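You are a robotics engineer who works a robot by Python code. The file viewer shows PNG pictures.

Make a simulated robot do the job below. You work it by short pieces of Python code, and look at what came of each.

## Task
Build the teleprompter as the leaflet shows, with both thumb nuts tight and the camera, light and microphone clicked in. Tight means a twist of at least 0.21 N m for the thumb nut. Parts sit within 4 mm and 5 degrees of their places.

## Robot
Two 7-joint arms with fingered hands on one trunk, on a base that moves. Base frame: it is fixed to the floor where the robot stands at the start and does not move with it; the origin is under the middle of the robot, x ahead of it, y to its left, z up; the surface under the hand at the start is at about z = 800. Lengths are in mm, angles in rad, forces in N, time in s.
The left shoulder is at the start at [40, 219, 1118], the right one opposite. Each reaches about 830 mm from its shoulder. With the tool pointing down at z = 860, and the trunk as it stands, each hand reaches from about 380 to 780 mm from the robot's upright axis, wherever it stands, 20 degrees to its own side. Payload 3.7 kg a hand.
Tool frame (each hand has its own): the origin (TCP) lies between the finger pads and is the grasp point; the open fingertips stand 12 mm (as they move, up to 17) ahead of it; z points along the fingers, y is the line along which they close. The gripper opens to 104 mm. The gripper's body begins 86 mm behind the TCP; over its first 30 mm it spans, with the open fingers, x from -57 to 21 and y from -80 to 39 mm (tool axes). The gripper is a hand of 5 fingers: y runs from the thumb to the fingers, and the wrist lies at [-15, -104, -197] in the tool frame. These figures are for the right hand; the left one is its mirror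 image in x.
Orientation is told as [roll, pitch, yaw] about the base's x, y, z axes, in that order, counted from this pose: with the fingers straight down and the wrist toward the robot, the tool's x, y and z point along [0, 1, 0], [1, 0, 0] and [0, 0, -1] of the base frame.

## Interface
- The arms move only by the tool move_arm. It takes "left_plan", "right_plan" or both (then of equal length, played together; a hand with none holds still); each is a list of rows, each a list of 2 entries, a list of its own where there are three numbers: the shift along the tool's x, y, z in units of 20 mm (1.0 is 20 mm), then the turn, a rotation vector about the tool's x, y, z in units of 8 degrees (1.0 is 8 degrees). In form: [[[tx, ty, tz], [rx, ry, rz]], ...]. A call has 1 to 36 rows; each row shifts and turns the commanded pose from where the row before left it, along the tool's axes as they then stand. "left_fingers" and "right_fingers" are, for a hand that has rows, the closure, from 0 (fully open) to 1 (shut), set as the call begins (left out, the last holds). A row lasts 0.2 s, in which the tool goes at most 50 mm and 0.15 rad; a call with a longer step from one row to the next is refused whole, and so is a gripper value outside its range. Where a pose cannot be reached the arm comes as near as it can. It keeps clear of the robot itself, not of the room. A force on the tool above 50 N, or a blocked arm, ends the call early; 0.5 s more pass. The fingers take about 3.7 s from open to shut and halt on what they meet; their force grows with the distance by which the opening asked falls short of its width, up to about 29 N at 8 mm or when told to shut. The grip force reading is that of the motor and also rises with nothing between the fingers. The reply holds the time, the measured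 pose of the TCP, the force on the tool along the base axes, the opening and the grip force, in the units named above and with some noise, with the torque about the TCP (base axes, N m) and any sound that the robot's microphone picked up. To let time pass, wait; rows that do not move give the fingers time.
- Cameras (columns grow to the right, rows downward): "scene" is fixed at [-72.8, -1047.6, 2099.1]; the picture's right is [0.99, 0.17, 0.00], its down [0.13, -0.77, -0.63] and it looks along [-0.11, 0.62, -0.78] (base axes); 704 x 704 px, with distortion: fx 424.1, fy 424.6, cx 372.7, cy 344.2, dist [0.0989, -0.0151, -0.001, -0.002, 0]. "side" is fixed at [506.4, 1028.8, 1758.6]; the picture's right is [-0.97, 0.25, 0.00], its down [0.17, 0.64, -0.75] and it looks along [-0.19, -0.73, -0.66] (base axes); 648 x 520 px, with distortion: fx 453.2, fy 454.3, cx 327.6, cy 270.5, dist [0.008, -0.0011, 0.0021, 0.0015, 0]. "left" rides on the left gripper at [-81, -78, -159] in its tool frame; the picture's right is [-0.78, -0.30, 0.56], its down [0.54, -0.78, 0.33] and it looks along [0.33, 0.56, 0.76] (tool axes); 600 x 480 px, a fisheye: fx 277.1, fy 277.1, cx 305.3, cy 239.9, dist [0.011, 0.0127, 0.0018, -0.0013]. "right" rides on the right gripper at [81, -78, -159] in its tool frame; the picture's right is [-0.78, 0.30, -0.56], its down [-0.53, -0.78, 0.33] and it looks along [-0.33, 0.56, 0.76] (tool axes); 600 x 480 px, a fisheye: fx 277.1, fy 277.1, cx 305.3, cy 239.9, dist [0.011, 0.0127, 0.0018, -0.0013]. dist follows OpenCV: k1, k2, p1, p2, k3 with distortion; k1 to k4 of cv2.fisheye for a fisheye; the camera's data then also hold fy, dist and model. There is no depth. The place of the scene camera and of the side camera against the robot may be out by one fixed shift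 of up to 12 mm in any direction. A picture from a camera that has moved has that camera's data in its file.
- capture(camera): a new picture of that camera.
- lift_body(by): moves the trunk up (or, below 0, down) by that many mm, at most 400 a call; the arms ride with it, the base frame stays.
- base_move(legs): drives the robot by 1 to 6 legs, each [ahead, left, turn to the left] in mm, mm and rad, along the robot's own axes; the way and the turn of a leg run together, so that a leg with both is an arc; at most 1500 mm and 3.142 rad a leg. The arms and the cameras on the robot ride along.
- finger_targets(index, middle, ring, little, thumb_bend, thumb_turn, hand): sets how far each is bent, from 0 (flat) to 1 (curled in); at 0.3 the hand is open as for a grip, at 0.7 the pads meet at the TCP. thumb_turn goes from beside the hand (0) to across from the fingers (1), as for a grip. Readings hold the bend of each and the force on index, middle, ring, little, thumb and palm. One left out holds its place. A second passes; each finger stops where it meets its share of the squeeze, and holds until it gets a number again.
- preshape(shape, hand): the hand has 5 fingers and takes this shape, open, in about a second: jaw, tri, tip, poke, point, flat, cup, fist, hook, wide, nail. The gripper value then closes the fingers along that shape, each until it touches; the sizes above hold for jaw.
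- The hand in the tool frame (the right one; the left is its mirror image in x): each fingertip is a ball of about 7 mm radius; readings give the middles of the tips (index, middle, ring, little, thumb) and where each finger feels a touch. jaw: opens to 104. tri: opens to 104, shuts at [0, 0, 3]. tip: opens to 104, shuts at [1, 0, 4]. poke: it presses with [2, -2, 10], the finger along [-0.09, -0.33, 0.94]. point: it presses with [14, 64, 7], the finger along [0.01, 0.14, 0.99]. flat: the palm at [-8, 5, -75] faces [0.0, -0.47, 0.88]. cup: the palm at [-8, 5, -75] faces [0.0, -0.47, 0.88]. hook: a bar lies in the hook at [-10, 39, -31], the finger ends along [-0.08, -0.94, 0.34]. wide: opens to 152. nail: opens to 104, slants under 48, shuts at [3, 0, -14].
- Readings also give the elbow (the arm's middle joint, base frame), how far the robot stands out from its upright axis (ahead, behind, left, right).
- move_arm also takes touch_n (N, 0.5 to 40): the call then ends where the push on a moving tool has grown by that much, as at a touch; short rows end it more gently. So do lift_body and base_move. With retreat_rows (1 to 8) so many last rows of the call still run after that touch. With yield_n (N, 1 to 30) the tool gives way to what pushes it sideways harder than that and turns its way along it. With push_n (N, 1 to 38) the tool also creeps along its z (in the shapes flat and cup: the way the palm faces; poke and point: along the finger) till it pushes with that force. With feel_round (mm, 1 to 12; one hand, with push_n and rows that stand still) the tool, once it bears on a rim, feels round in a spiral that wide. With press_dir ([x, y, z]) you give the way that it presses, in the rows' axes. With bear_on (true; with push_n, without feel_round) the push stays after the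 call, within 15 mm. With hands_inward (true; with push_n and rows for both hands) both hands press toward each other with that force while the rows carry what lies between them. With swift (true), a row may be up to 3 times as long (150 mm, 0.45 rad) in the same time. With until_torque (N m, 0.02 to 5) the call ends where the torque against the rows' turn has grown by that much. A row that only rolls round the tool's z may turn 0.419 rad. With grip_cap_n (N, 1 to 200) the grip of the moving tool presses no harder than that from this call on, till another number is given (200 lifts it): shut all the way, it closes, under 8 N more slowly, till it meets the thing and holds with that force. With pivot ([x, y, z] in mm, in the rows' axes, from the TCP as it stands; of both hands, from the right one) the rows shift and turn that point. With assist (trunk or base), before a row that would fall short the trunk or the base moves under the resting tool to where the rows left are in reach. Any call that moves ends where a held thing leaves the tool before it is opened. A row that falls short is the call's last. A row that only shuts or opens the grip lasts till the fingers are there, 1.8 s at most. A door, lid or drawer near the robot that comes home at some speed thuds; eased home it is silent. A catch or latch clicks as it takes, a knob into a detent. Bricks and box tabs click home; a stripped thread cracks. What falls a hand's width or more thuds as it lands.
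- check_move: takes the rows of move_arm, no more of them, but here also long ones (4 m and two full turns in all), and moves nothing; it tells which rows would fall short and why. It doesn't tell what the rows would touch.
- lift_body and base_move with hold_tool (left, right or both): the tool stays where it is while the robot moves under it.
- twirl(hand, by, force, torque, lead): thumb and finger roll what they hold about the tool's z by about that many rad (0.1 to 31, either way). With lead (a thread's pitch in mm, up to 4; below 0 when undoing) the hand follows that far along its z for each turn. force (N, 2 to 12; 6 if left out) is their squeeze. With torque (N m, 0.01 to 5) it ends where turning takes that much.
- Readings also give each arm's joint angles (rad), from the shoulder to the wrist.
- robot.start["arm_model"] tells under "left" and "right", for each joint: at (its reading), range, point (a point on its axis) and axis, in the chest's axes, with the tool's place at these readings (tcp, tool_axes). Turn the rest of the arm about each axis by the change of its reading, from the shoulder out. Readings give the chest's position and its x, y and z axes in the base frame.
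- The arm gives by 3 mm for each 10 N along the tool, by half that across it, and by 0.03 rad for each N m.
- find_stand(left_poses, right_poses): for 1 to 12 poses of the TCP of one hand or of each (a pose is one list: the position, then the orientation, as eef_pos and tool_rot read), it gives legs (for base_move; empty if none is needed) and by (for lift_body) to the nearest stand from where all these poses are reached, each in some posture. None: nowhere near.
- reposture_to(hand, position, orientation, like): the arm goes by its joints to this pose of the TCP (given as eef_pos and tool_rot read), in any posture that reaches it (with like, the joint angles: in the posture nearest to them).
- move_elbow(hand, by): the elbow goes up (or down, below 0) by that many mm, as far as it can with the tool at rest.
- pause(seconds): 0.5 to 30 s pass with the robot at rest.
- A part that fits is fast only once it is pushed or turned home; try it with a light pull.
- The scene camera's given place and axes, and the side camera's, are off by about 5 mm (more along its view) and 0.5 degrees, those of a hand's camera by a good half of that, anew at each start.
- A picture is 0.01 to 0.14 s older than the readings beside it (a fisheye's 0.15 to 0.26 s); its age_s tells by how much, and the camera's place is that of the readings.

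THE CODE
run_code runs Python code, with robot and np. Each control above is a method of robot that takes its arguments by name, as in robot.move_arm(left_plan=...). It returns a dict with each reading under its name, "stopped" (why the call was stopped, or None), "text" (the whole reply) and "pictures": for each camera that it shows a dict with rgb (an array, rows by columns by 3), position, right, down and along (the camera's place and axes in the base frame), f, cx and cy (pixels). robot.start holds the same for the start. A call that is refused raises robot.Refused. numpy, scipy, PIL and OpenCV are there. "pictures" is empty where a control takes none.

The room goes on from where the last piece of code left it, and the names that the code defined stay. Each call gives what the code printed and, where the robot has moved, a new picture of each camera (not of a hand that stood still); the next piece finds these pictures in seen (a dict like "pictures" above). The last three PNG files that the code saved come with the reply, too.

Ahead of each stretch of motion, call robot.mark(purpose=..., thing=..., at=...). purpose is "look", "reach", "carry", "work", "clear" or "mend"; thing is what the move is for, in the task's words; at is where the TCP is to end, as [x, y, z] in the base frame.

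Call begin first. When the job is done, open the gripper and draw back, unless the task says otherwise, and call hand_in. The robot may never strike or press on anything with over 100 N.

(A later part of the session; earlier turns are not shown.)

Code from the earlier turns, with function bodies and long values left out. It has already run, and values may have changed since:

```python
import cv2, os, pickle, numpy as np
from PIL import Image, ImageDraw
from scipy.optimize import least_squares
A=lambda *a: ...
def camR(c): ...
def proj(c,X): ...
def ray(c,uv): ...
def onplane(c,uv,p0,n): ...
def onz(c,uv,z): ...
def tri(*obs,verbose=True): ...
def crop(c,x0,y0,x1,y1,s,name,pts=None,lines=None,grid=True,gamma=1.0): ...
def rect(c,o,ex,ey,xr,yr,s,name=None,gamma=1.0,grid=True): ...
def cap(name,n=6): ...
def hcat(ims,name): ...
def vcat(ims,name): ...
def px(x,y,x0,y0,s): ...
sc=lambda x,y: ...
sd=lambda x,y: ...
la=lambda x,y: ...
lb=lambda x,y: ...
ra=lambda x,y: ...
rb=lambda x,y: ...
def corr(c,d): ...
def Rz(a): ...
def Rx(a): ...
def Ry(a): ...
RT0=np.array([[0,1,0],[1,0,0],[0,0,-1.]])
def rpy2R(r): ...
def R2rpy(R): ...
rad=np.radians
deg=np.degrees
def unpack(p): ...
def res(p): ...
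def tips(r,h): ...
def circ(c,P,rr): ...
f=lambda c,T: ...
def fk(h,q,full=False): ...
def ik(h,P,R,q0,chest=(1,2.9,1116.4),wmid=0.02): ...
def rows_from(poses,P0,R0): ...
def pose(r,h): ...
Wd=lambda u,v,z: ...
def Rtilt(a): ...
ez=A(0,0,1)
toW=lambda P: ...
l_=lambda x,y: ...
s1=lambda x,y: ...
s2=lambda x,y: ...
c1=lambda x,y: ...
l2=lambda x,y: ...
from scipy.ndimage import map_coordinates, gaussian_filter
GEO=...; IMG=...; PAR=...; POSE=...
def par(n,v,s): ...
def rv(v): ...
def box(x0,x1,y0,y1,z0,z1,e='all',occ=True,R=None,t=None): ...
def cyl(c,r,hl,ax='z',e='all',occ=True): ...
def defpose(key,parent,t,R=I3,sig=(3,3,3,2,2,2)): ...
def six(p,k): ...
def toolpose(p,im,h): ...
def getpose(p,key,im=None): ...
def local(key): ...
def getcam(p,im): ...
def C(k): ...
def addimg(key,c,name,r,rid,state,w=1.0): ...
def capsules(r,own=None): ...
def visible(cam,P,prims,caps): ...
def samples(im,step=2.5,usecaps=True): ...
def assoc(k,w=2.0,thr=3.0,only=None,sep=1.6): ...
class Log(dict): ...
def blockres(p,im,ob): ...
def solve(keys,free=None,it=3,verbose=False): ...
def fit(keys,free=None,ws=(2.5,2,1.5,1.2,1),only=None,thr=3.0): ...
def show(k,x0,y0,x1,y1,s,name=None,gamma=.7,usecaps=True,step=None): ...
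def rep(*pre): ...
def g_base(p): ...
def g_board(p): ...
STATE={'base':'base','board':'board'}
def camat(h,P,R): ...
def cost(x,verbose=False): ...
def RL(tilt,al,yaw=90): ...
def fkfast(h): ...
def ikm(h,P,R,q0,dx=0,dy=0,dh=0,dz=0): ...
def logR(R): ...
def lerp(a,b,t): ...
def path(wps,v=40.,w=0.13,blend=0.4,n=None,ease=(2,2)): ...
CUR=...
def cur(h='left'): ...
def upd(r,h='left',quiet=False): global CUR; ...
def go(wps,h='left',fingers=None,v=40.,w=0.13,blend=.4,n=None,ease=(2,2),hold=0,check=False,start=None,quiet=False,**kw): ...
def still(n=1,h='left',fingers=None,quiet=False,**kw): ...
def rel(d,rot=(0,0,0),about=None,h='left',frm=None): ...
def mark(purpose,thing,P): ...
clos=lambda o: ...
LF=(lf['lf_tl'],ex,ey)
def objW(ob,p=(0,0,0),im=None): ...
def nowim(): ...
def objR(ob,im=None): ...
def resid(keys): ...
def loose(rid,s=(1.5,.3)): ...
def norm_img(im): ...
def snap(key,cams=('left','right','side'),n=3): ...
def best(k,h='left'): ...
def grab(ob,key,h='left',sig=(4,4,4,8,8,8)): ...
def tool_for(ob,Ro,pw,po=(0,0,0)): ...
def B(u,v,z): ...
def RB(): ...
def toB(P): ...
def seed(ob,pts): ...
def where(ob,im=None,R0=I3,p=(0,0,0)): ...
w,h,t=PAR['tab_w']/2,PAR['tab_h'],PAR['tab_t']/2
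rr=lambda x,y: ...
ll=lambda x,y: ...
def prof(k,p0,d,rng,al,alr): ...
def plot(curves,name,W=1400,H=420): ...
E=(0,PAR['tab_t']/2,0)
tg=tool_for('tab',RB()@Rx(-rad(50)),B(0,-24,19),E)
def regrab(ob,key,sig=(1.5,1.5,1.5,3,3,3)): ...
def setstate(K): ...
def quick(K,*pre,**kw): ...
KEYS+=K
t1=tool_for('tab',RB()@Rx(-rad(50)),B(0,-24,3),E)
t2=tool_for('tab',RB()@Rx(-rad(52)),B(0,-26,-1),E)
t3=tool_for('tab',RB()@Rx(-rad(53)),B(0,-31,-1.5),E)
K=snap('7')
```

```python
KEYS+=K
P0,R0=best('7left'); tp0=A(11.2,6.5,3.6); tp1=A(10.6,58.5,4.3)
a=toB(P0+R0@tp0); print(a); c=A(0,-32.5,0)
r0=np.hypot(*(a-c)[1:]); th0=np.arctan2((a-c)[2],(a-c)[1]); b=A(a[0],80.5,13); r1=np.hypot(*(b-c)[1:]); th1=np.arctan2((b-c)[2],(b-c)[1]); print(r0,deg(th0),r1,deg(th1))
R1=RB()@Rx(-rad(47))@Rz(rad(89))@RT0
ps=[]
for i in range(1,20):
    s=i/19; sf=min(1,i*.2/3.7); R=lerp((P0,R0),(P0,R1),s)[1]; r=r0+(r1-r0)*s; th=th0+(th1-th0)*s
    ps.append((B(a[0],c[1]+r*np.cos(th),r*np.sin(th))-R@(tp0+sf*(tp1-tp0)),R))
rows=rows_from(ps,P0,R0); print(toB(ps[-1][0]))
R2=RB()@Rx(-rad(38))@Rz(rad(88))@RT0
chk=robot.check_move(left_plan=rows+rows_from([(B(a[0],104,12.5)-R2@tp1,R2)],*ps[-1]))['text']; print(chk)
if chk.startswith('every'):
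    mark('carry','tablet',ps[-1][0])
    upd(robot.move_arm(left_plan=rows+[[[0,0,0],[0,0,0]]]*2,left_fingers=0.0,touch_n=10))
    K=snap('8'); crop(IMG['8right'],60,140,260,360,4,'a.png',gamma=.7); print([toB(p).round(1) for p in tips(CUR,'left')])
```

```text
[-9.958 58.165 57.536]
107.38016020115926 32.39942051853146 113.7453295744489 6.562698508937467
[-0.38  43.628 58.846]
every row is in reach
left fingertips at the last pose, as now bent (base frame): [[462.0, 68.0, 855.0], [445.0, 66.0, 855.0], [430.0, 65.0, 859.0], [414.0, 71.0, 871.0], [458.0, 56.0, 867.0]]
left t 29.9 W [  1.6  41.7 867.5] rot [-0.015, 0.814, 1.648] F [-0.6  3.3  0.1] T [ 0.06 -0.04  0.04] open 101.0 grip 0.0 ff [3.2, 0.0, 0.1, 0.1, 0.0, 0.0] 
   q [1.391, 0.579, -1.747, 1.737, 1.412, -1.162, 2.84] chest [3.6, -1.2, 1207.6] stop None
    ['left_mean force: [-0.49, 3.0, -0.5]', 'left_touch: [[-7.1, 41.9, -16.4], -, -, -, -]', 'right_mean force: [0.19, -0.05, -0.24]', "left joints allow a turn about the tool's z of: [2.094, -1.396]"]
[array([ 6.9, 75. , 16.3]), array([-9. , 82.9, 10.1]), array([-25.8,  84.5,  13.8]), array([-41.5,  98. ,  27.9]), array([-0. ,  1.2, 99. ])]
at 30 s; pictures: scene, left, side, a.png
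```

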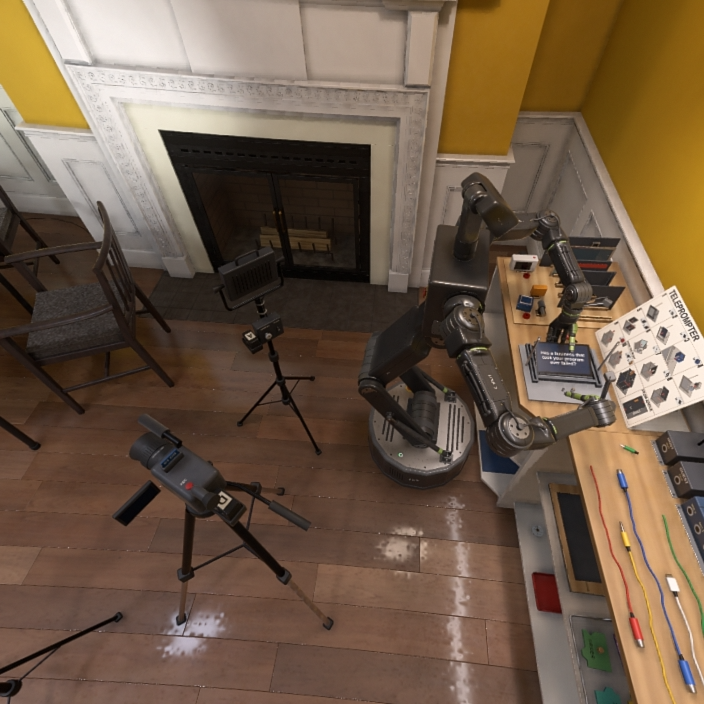

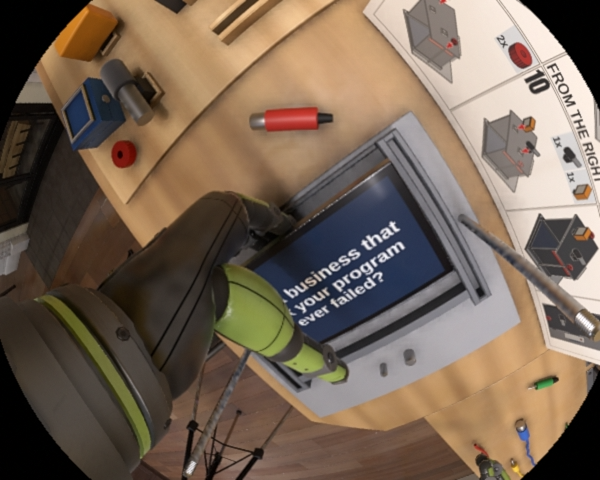

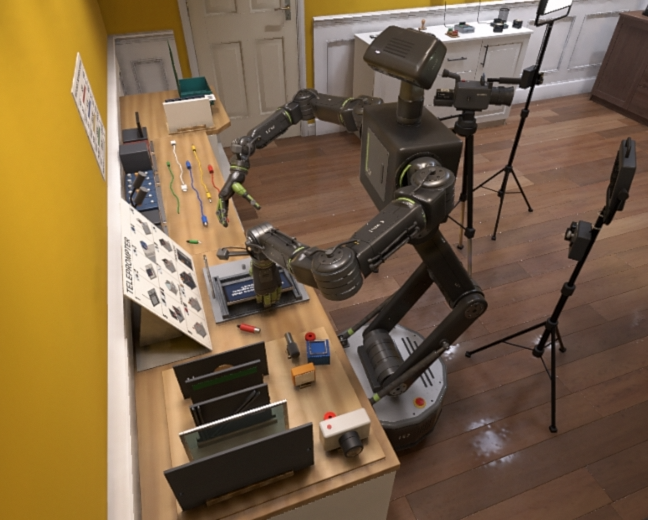

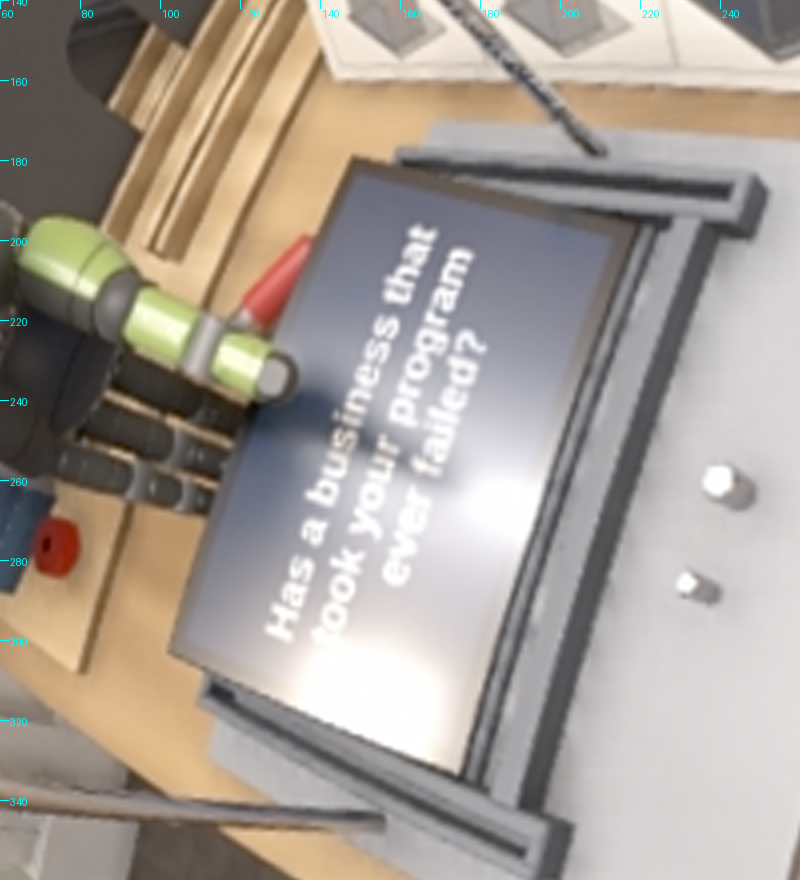

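```python
P0,R0=cur(); a=toB(P0+R0@tp1); print(a)
ps=[]
for i in range(1,15):
    s=i/14; R=lerp((P0,R0),(P0,R2),min(1,s*1.8))[1]
    ps.append((B(a[0],a[1]+(108-a[1])*s,a[2]+(12.8-a[2])*min(1,s*4))-R@tp1,R))
mark('clear','tablet',ps[-1][0])
upd(robot.move_arm(left_plan=rows_from(ps,P0,R0)+[[[0,0,0],[0,0,0]]]*3,touch_n=10))
defpose('tab4','base',(0,-33.3,3.4),Rx(-np.pi/2),(2,2,2,2,1,1)); STATE['tab']='tab4'
K=snap('9'); quick(K,'tab4',ws=(3,2.5,2,1.5,1.2,1,1)); where('tab','9left',Rx(-np.pi/2),E)
hcat([show('9left',230,150,490,420,3),show('9right',60,140,260,360,3.5)],'a.png')
hcat([crop(IMG['9left'],330,150,490,330,5,None,gamma=.7),crop(IMG['9side'],200,250,310,330,7,None,gamma=.7)],'b.png')
```

```text
[-9.213 81.211 11.038]
left t 33.5 W [  0.3  60.2 865.8] rot [-0.029, 0.667, 1.621] F [-0.4 -0.3  0.2] T [ 0.01 -0.01 -0.01] open 103.9 grip 0.0 ff [0.0, 0.0, 0.0, 0.0, 0.1, 0.0] 
   q [1.431, 0.543, -1.785, 1.738, 1.381, -1.283, 2.875] chest [3.1, -0.9, 1208.3] stop None
    ['left_mean force: [0.08, -0.11, 0.04]', 'right_mean force: [0.04, -0.12, 0.18]', "left joints allow a turn about the tool's z of: [6.283, -1.222]"]
fit (3511, 0.2137298224945628, 1.4168335393664115)
9left base 1433 0.23, board 145 0.22, tab 172 0.34, back 42 0.07, ris 105 0.22, nut1 67 0.12, nut2 38 0.26, li 87 0.29, mic 92 0.22, kam 19 0.58
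9right base 1086 0.20, board 93 0.18, tab 45 0.11, back 24 0.06, green 5 0.03, ris 15 0.19, nut1 26 0.30, kam 17 0.16
9side base 276 0.18, board 176 0.12, back 44 0.09, green 68 0.07, red 78 0.06, glass 112 0.11, lid 165 0.08, ris 49 0.10, nut1 24 0.12, nut2 19 0.13, li 39 0.14, mic 20 0.21, kam 133 0.17
tab4.x -0.72(0.40), tab4.y -2.14(0.21), tab4.z -2.25(0.27), tab4.rx 0.25(1.91), tab4.ry 0.37(0.28), tab4.rz 0.29(0.17)
n9l.x -0.13(0.04), n9l.y -0.92(0.04), n9l.z -0.52(0.06), n9l.rx 0.03(0.01), n9l.ry 0.04(0.02), n9l.rz -0.02(0.01)
n9r.x 0.84(0.11), n9r.y -0.74(0.09), n9r.z 0.36(0.17), n9r.rx 0.00(0.03), n9r.ry -0.03(0.03), n9r.rz 0.00(0.02)
tab at B [ -0.74 -35.42  -2.23] rot [0.25 0.37 0.29]
at 34 s; pictures: scene, left, side, a.png, b.png
```

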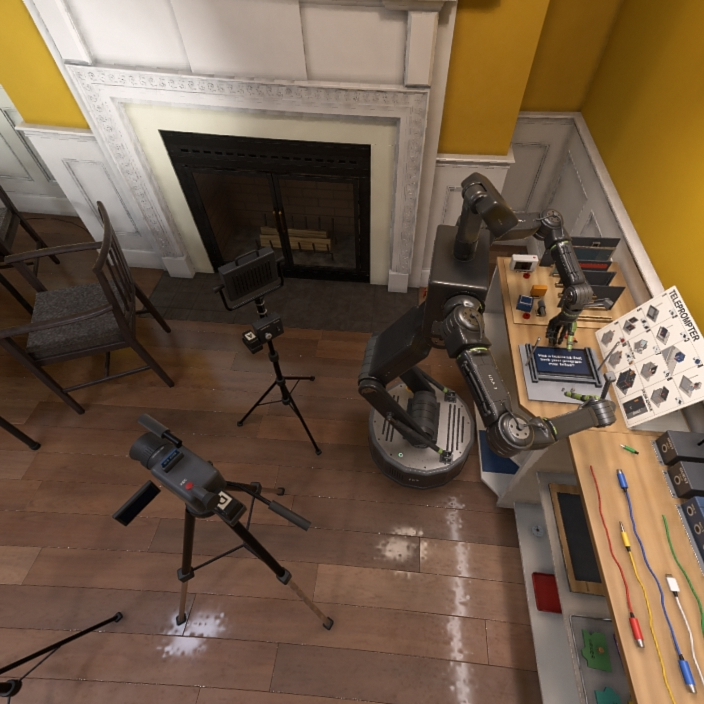

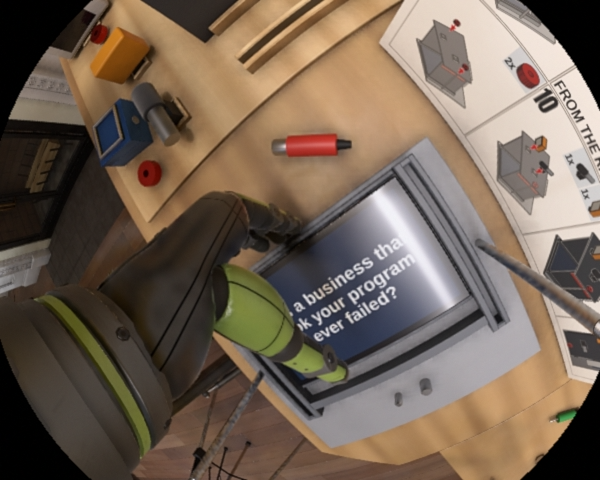

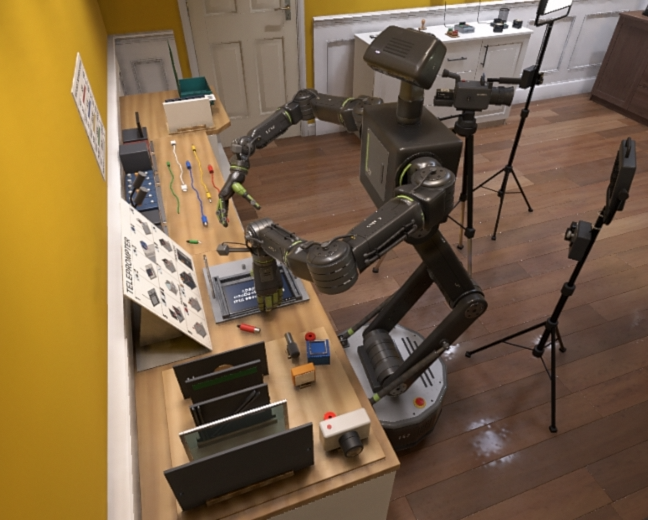

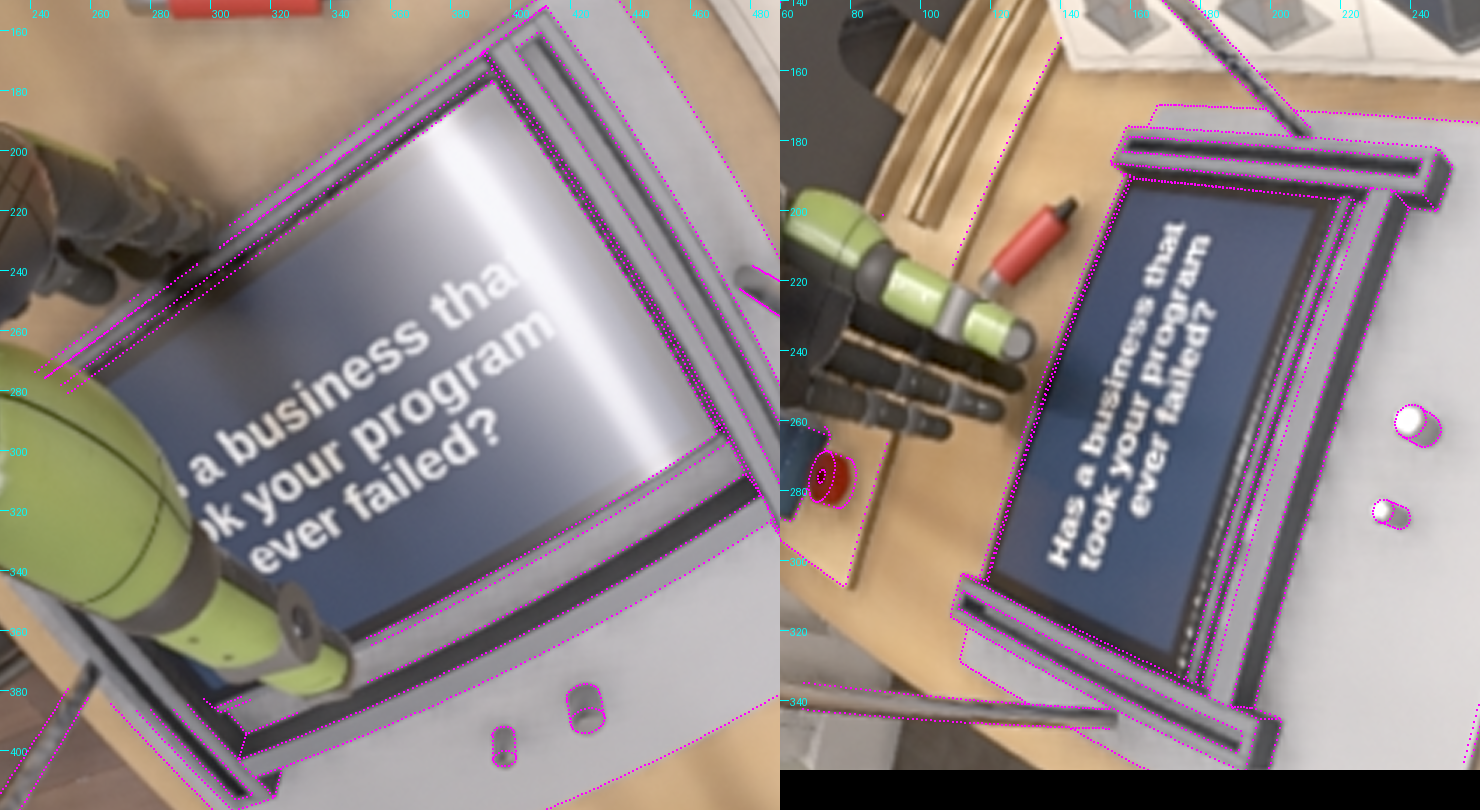

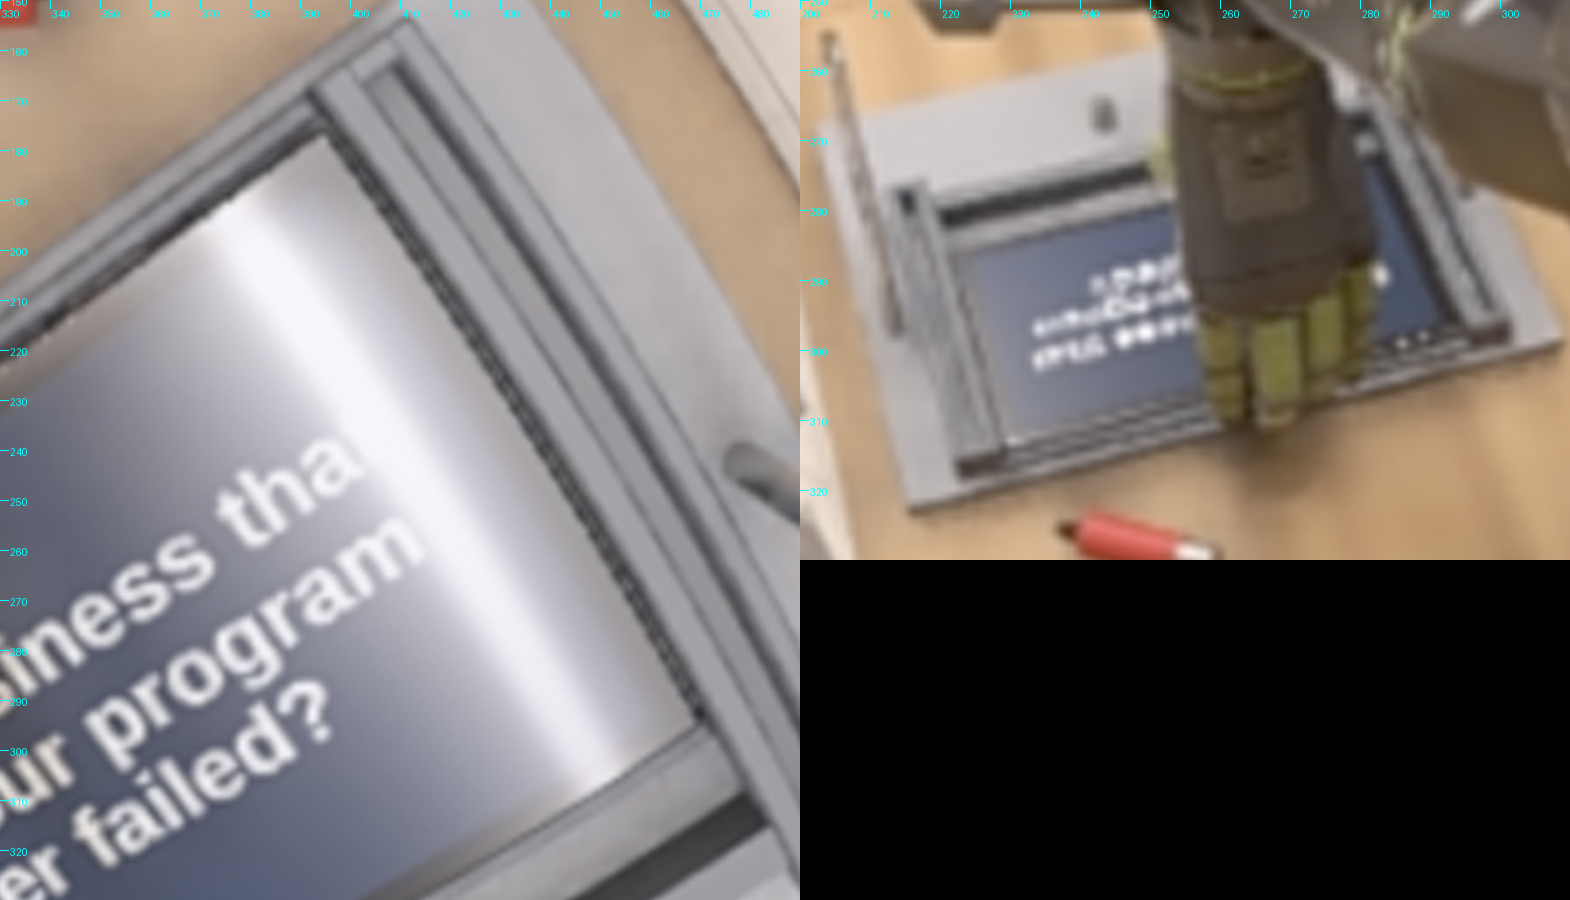

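```python
xs,zs=np.meshgrid(np.arange(-80,80,.7),np.arange(25,100,.7)); Pl=np.stack([xs,xs*0-PAR['tab_t']/2,zs],-1)
def tex(k,R,t):
    c=C(k); q=proj(c,Pl@R.T+t); g=np.asarray(c['rgb'])[...,0]; a=map_coordinates(g,[q[...,1],q[...,0]],order=1); a=gaussian_filter(a,1.5)-gaussian_filter(a,7); return a/a.std()
T0=tex('7right',*getpose(PAR,'tab3',IMG['7right']))
R_,t_=RB()@Rx(-np.pi/2),B(0,-33.3,3.4)
msk=(xs>-25)&(xs<50)
def f(x):
    R=RB()@rv(rad(x[3:]))@Rx(-np.pi/2); t=B(*(A(0,-33.3,3.4)+x[:3]))
    return np.concatenate([(tex('9right',R,t)-T0).ravel(),(tex('9left',R,t)-T0)[msk]])
s=least_squares(f,np.zeros(6),diff_step=None,x_scale=1,jac=lambda x:np.stack([(f(x+.05*e)-f(x-.05*e))/.1 for e in np.eye(6)],1)); print(s.x,np.sqrt((s.fun**2).mean()))
defpose('tab4','base',(s.x[0],-33.3+s.x[1],3.4),Rx(-np.pi/2),(0,)*6)
GEO['tabin']=lambda p:[box(-p['tab_w']/2,p['tab_w']/2,-p['tab_t']/2,p['tab_t']/2,0,p['tab_h'],e='show')]
del STATE['tab']; STATE['tabin']='tab4'; setstate(K); KEYS+=K
fit(KEYS,ws=(2,1.5,1,1)); rep('cam_l','cam_r','base','board','B_p','B_r','ris','nut','kam','li_','li0','mic')
hcat([show('7left',10,80,140,200,6),crop(IMG['7left'],10,80,140,200,6,None,gamma=.6)],'a.png')
hcat([show('5left',75,0,240,190,4.5),crop(IMG['5left'],75,0,240,190,4.5,None,gamma=.6)],'b.png')
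```

```text
[-0.342 -0.635  0.357  0.263  0.024  0.072] 0.534968
fit (33271, 0.15469290452101936, 1.1162504084429026)
cam_left.x 1.91(0.32), cam_left.y 0.27(0.29), cam_left.z -1.84(0.37), cam_left.rx 0.04(0.05), cam_left.ry 0.20(0.05), cam_left.rz -0.22(0.04)
cam_right.x 0.90(0.45), cam_right.y 1.44(0.41), cam_right.z 10.68(0.49), cam_right.rx -0.18(0.07), cam_right.ry 0.24(0.07), cam_right.rz -0.33(0.04)
base.x 1.17(0.31), base.y -1.89(0.28), base.z -1.07(0.33), base.rz -0.05(0.04)
board.z 0.09(0.35), board.rz -0.04(0.04)
B_pv -102.27(0.12), B_pB 14.99(0.06), B_pS -17.02(0.07), B_ph 13.16(0.15)
B_ri 98.67(0.08), B_ro 118.45(0.10), B_rh 14.48(0.08), B_r0 -77.94(0.10), B_r1 95.99(0.11), B_rB 5.84(0.05), B_rS 3.91(0.05), B_ru 127.40(0.10), B_rr 3.86(0.02), B_rt 162.02(0.15), B_rr2 3.91(0.03)
ris_w 57.52(0.11), ris_d 53.44(0.11), ris_h 34.98(0.12), ris_ro 21.43(0.08), ris_ri 19.11(0.15), ris_rh 5.62(0.23), ris0.x -0.35(0.34), ris0.y -1.99(0.24), ris0.rz -0.15(0.09)
nut_r 13.89(0.04), nut_h 14.83(0.12), nut_i 3.75(0.06), nut10.x -0.32(0.34), nut10.y -1.81(0.24), nut20.x -0.50(0.36), nut20.y -0.87(0.34)
kam_w 105.61(0.16), kam_d 38.10(0.17), kam_z0 7.89(0.23), kam_z1 67.35(0.18), kam_lr 21.98(0.12), kam_lz 38.14(0.30), kam_ll 34.38(0.20), kam0.x -1.55(0.36), kam0.y -2.73(0.36), kam0.rz 0.19(0.11)
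li_w 54.91(0.11), li_d 22.31(0.14), li_z0 14.96(0.16), li_z1 56.67(0.12), li_f 9.00(2.00), li_fh 5.00(2.00)
li0.x -1.03(0.33), li0.y -1.94(0.26), li0.rz 0.08(0.19)
mic_z 31.90(0.12), mic_r1 8.96(0.04), mic_r2 12.90(0.05), mic_y0 -38.73(0.26), mic_y1 -0.75(0.27), mic0.x -0.07(0.32), mic0.y -0.01(0.10), mic0.rz 0.39(0.09)
at 34 s; pictures: a.png, b.png
```

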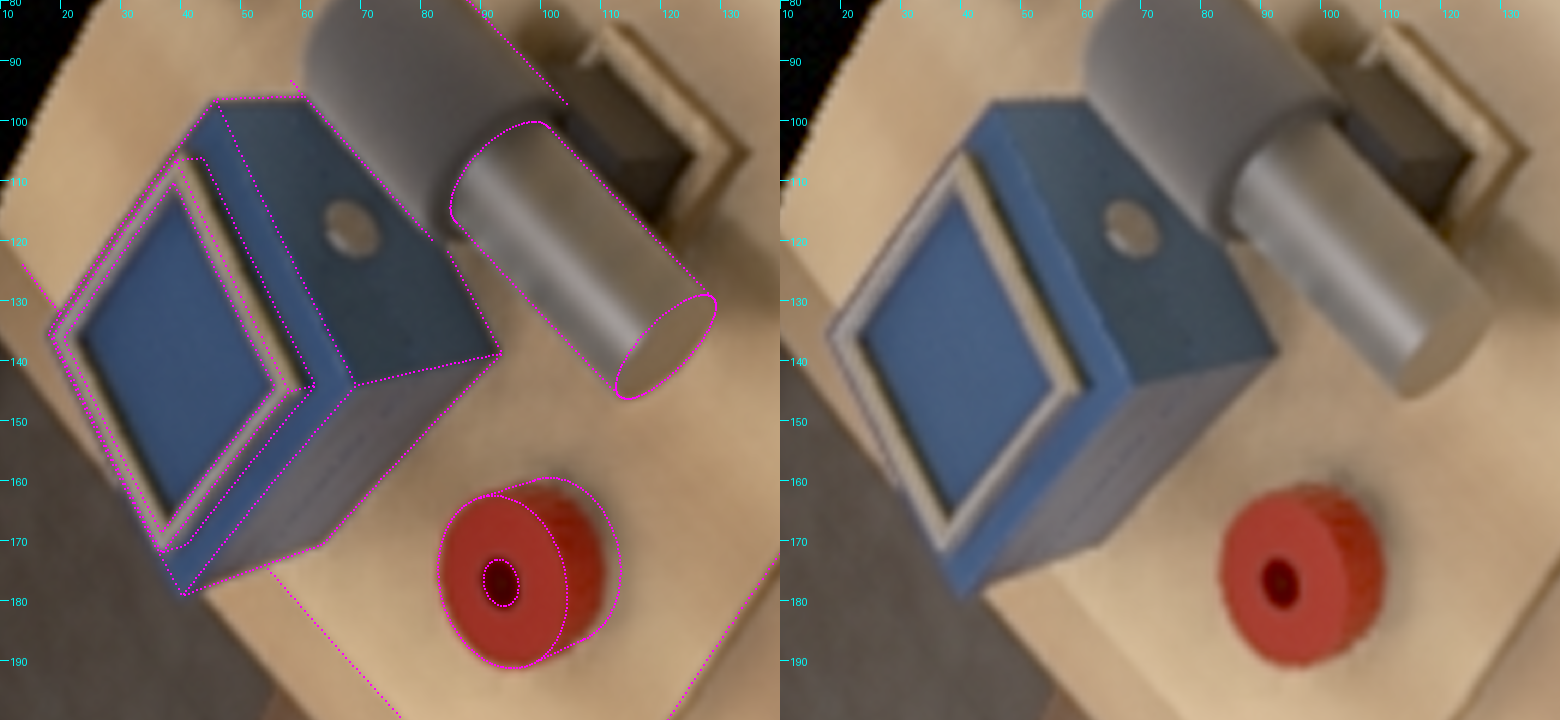

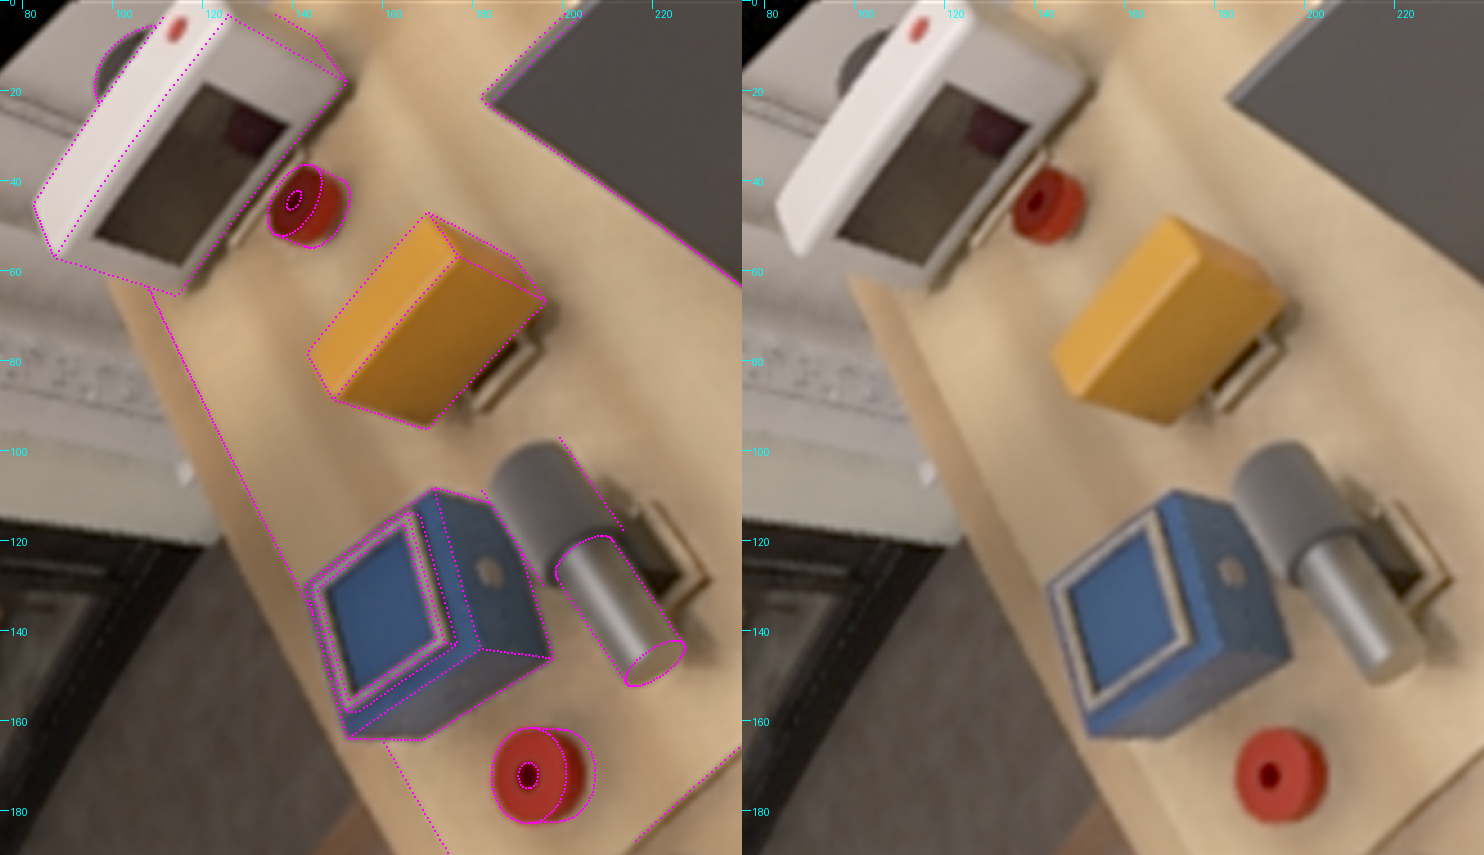

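```python
par('nut_z0',3.5,2)
for k in('nut1','nut2'): GEO[k]=lambda p:[cyl((0,0,(p['nut_h']+p['nut_z0'])/2),p['nut_r'],(p['nut_h']-p['nut_z0'])/2),cyl((0,0,p['nut_h']/2),p['nut_i'],p['nut_h']/2,e='top',occ=False)]
def RT(yaw,tilt=0): return RB()@Rx(-rad(tilt))@Rz(rad(yaw))@RT0
G=objW('ris',(-3,0,28)); RG=objR('ris')@Rz(-np.pi/2)@RT0; print(toB(G))
wpR=[(B(-5,95,105),RT(70,25)),(B(-45,210,140),RT(-10,5)),(G+[0,0,75],RG),(G,RG)]
Gk=objW('kam',(-27,0,58)); print(toB(Gk))
def chk(wps,h='left',start=None):
    t=robot.check_move(**{h+'_plan':rows_from(wps,*(start or cur(h)))})['text'].split('\n')[0]; print(t); return t.startswith('every')
R9=RT(-90)
chk(wpR+[(G+[0,0,70],RG),(B(-20,120,110),R9),(B(0,-102,80),R9),(B(0,-102,28),R9),(B(0,-102,100),R9),(B(-30,200,130),R9),(Gk+[0,0,60],R9),(Gk,R9),(Gk+[0,0,80],R9),(B(-27,150,140),R9),(B(-27,-102,130),R9),(B(-27,-102,95),R9),(B(-27,-102,160),R9),(B(30,100,230),RT(0)),(B(150,382,190),RT(90)),(B(150,382,130),RT(90))])
ps=go(wpR,check=True,v=35,w=.145)
```

```text
[-95.895 311.369  24.153]
[-99.657 545.155  54.153]
every row is in reach
28 rows; every row is in reach
at 34 s; pictures: scene, side
```

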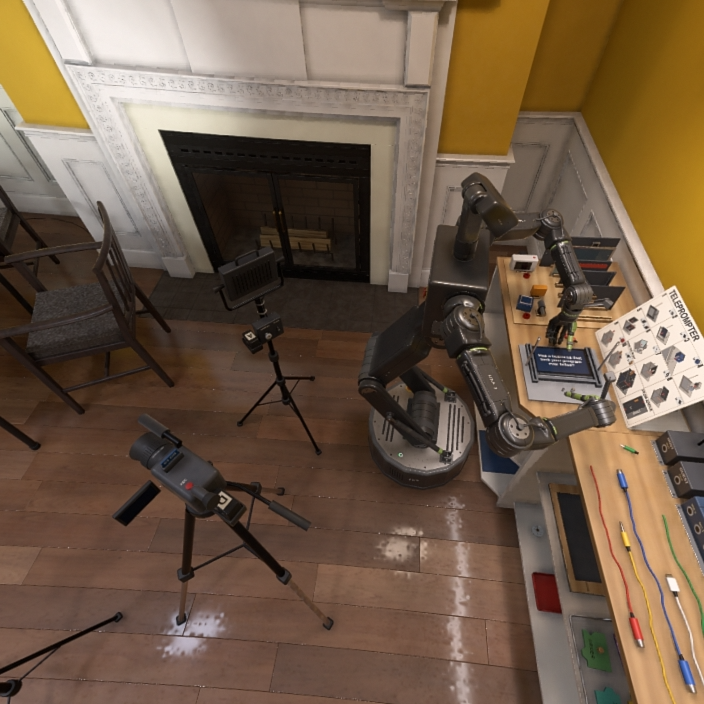

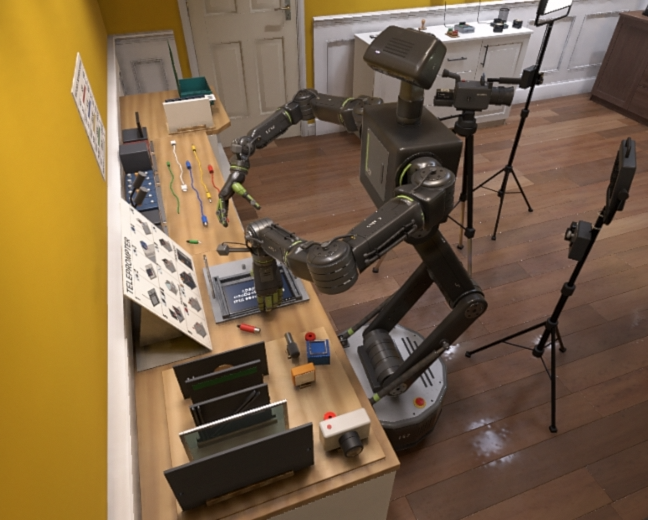

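```python
def handballs(h,opening=None):
    s=1 if h=='right' else -1; tp=A(CUR[h+'_fingertips'])*[s,1,1]
    if opening is not None:
        y=opening/2+7; tp=A([[6,y,4],[-11,y,4],[-28,y,0],[-42,y+2,-12],[0,-y,3]])
    kn=[(10,22,-70),(-10,24,-68),(-29,20,-72),(-46,14,-80)]; cs=[]
    for k,t in zip(kn,tp[:4]):
        m=(A(k)+t)/2+A(0,16,3); cs+=[(A(k),m,10),(m,t,7.5)]
    m=(A(3,-30,-100)+tp[4])/2; cs+=[(A(3,-30,-100),m,15),(m,tp[4],7.5),(A(-17,0,-90),A(-15,-70,-160),40),(A(-15,-70,-160),A(-15,-137,-241),50),(A(81,-78,-159),A(40,-110,-200),28)]
    out=[]
    for a,b,r in cs:
        for t in np.linspace(0,1,int(np.linalg.norm(b-a)/r*2)+2): out.append([*((a+t*(b-a))*[s,1,1]),r])
    return A(out)
def sdist(ob,P):
    Ro,to=getpose(PAR,STATE[ob],nowim()); d=np.full(len(P),1e9)
    for ty,c,h,R,e,occ in GEO[ob](PAR):
        if not occ: continue
        q=(P-(Ro@c+to))@(Ro@R)
        x=np.abs(q)-h if ty=='b' else np.stack([np.hypot(q[:,0],q[:,1])-h[0],np.abs(q[:,2])-h[2]],1)
        d=np.minimum(d,np.linalg.norm(np.maximum(x,0),axis=1)+np.minimum(x.max(1),0))
    return d
def clear(ps,h='left',opening=None,held=None):
    hb=handballs(h,opening); sets={'hand':hb}
    if held:
        Rl,tl=local(STATE[held]); L=[]
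        for ty,c,hh,R,e,occ in GEO[held](PAR):
            if occ:
                g=np.stack(np.meshgrid(*[np.linspace(-x,x,int(x/3)+2) for x in hh]),-1).reshape(-1,3)
                if ty=='c': g=g[np.hypot(g[:,0],g[:,1])<=hh[0]*1.02]
                L.append((g@R.T+c)@Rl.T+tl)
        L=np.concatenate(L); sets[held]=np.c_[L,np.zeros(len(L))]
    oh='right' if h=='left' else 'left'; ob_=handballs(oh); Po,Ro=cur(oh); OB=Po+ob_[:,:3]@Ro.T
    dense=[lerp(ps[max(i-1,0)],ps[i],t) for i in range(len(ps)) for t in(.25,.5,.75,1)]
    for nm,Bs in sets.items():
        res={}
        for ob in STATE:
            if ob==held: continue
            d=[(sdist(ob,P+Bs[:,:3]@R.T)-Bs[:,3]).min() for P,R in dense]; res[ob]=(min(d),int(np.argmin(d))//4)
        d=[(np.linalg.norm((P+Bs[:,:3]@R.T)[:,None]-OB[None],axis=2)-Bs[:,3:4]-ob_[None,:,3]).min() for P,R in ps]; res['otherhand']=(min(d),int(np.argmin(d)))
        print(nm,'clearance:',', '.join('%s %.1f@%d'%(k,*v) for k,v in res.items() if v[0]<60),'of',len(ps))
ps=path([best('9left')]+wpR,35,.145,.4,None,(2,4)); clear(ps,opening=72)
mark('reach','camera riser',G)
go(wpR,start=best('9left'),v=35,w=.145,ease=(2,4),fingers=clos(72),hold=3)
K=snap('10',('left','side')); quick(K); print(toB(best('10left')[0]))
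hcat([show('10left',240,220,380,370,5),crop(IMG['10left'],240,220,380,370,5,None,gamma=.6)],'a.png')
```

```text
hand clearance: base 20.3@0, board 16.5@28, ris 7.4@28, nut1 3.2@28, li 19.3@26, mic 18.9@28, tabin 18.9@0 of 29
left t 40.4 W [-94.7 309.6 834.4] rot [-0.003, 0.001, -1.741] F [-0.9  0.9 -0.8] T [ 0.02 -0.01  0.01] open 72.6 grip 0.1 ff [0.1, 0.0, 0.1, 0.0, 0.0, 0.0] 
   q [1.552, 1.271, -2.147, 1.775, 2.222, -0.897, -1.672] chest [1.6, 0.4, 1208.6] stop None
    ['left_mean force: [0.0, 0.01, 0.06]', 'right_mean force: [-0.09, 0.06, 0.11]', "left joints allow a turn about the tool's z of: [2.443, -0.698]"]
fit (1051, 0.22081556005505515, 0.0650463551492699)
10left base 573 0.18, board 104 0.36, back 25 0.19, green 41 0.56, ris 204 0.25, li 104 0.25
10side base 393 0.16, board 152 0.10, back 44 0.09, green 68 0.06, red 80 0.07, glass 112 0.10, lid 167 0.07, ris 20 0.13, nut2 19 0.12, li 38 0.16, mic 10 0.34, kam 138 0.17
n10l.x -0.86(0.05), n10l.y -0.73(0.06), n10l.z 0.36(0.11), n10l.rx -0.01(0.02), n10l.ry 0.02(0.03), n10l.rz -0.04(0.01)
n10r.x 0.00(0.40), n10r.y 0.00(0.40), n10r.z 0.00(0.40), n10r.rx 0.00(0.05), n10r.ry 0.00(0.05), n10r.rz 0.00(0.05)
[-96.909 311.618  23.61 ]
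at 40 s; pictures: scene, left, side, a.png
```

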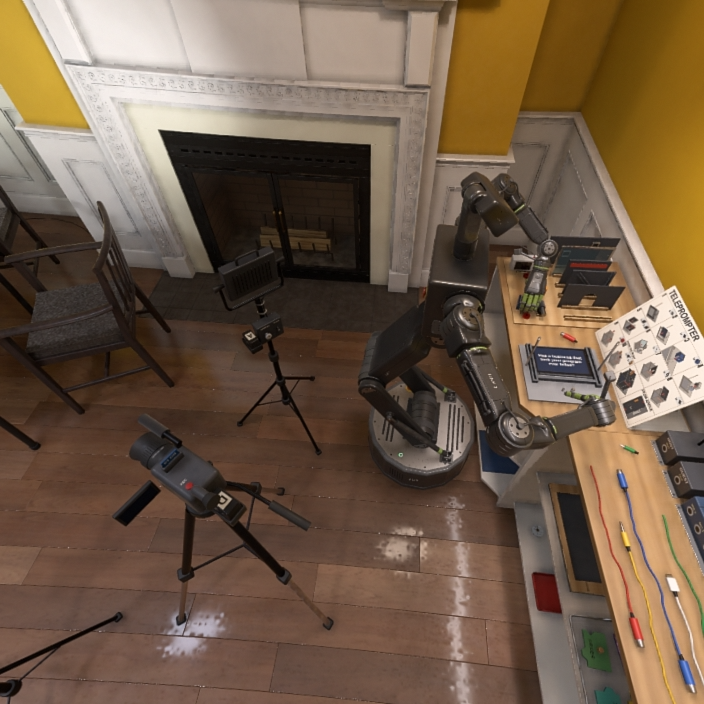

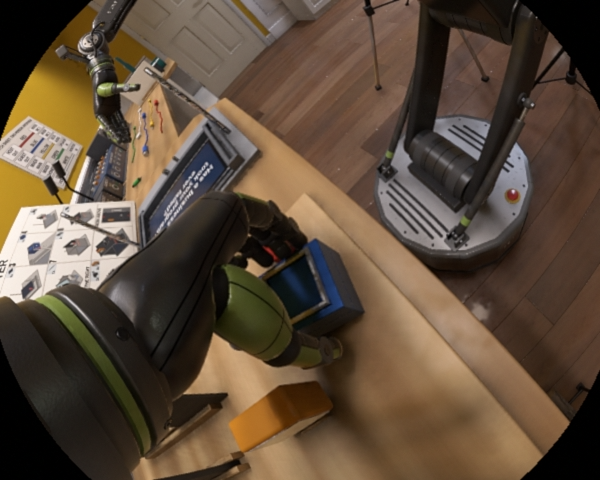

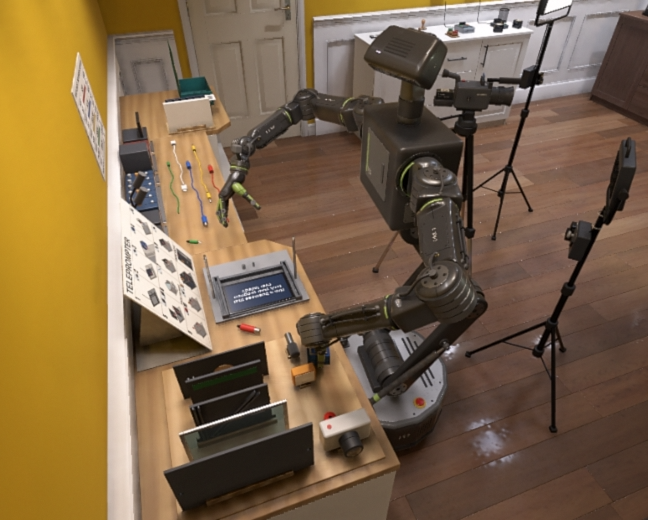

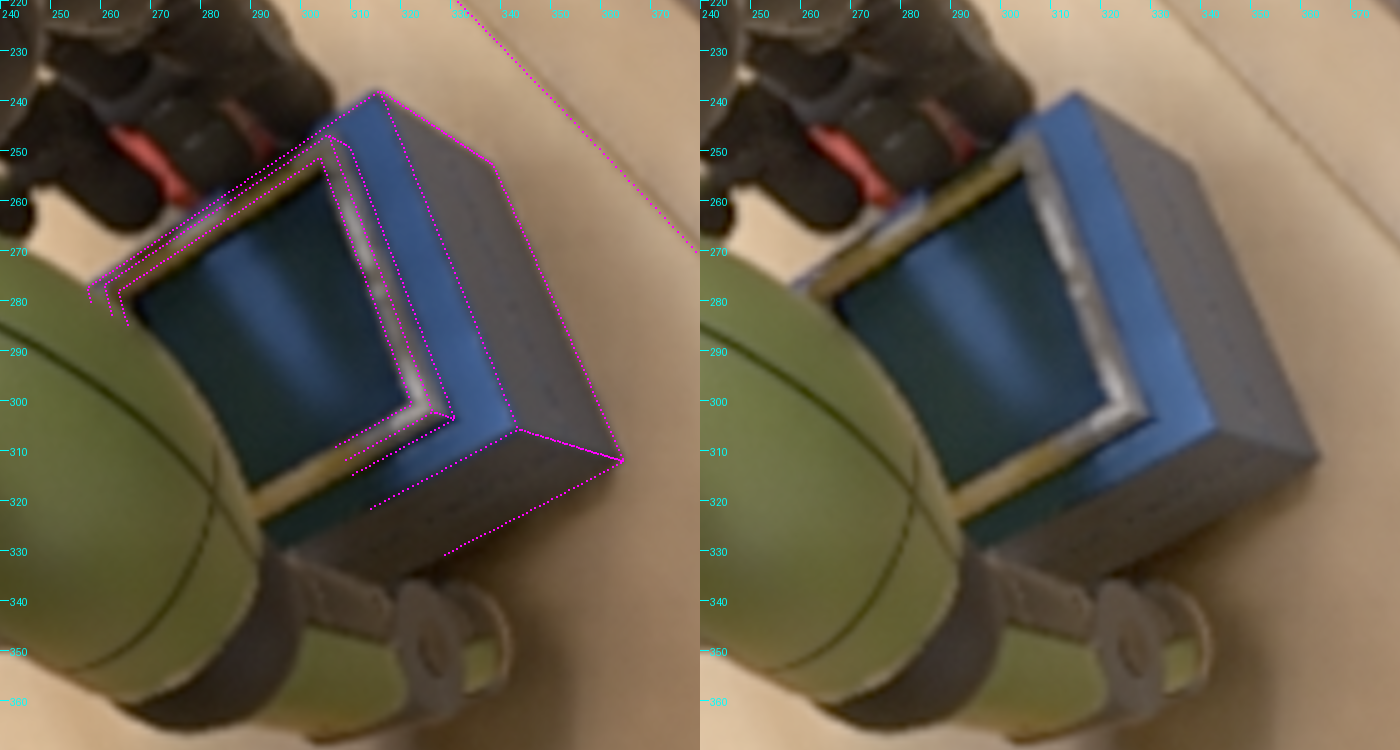

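```python
KEYS+=K
Ro=objR('ris')
def enh(im):
    a=np.asarray(im,np.float32); m=np.median(a[a.shape[0]//3:-a.shape[0]//3,a.shape[1]//4:-a.shape[1]//4],axis=(0,1)); return Image.fromarray(np.clip((a-m)*4+128,0,255).astype(np.uint8))
a1=enh(rect(C('10left'),objW('ris',(-28.75,0,35)),-Ro[:,1],-ez,(-32,32),(-5,40),7,grid=False))
a2=enh(rect(C('7left'),objW('ris',(28.75,0,35)),Ro[:,1],-ez,(-32,32),(-5,40),7,grid=False))
a3=rect(C('4dright'),*LF,(205,315),(45,125),8,None,grid=False)
hcat([a1,a2,a3],'a.png')
print('direct:'); chk([(G+[0,0,70],RG),(B(-20,150,110),RT(0)),(B(0,-102,80),RT(90)),(B(0,-102,28),RT(90))])
for tl in(0,15,30):
  for q0 in(A(1.7,.0,-1.8,1.0,1.6,-1.7,2.7),A(1.7,0,-1.8,1.0,-1.5,1.7,-.3)): print(tl,ikm('left',B(0,-102,40),RT(90,tl),q0,dz=90))
G2=objW('ris',(3,0,28)); RG2=Ro@Rz(np.pi/2)@RT0; RGm=Ro@RT0
print('regrip:',ikm('left',G2,RG2,A(1.7,.5,-1.6,1.3,1.2,-1.7,1.8),dz=90))
chk([(G+[0,0,55],RG),(G+[0,0,60],RGm),(G2+[0,0,55],RG2),(G2,RG2),(G2+[0,0,60],RG2),(B(-20,120,110),RT(0)),(B(0,-102,80),R9),(B(0,-102,28),R9)])
```

```text
direct:
left hand would fall short: row 3, 4 (row 3: joint 2, 6 at its end (1 is at the shoulder); short by 19.0 mm and 0.105 rad; no clear posture reaches the last pose from here; it does with the base 100.0 mm ahead and 0.0 to the left; it does with the tool turned by [-0.175, -0.209, 0.0] rad about the base axes; with assist the robot looks for a place from which the rows are in reach)
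0 (array([ 1.227, -0.401, -1.575,  0.691,  1.025, -1.885,  2.748]), np.float64(-0.14296135894314346))
0 (array([ 1.227, -0.401, -1.576,  0.691, -2.116,  1.884, -0.393]), np.float64(-0.14332331911376808))
15 (array([ 1.31 , -0.305, -1.685,  0.807,  1.29 , -1.737,  2.811]), np.float64(0.09625477907466284))
15 (array([ 1.345, -0.31 , -1.757,  0.807, -1.769,  1.701, -0.322]), np.float64(0.09119658733805064))
30 (array([ 1.093, -0.095, -1.302,  1.133,  0.971, -1.743,  2.809]), np.float64(0.19338486888219597))
30 (array([ 1.367, -0.081, -1.737,  1.132, -1.722,  1.469, -0.225]), np.float64(0.3203422696093309))
regrip: (array([ 1.333,  0.927, -1.969,  2.16 ,  0.866, -1.785,  2.782]), np.float64(0.21980469051171747))
every row is in reach
at 40 s; pictures: scene, side, a.png
```

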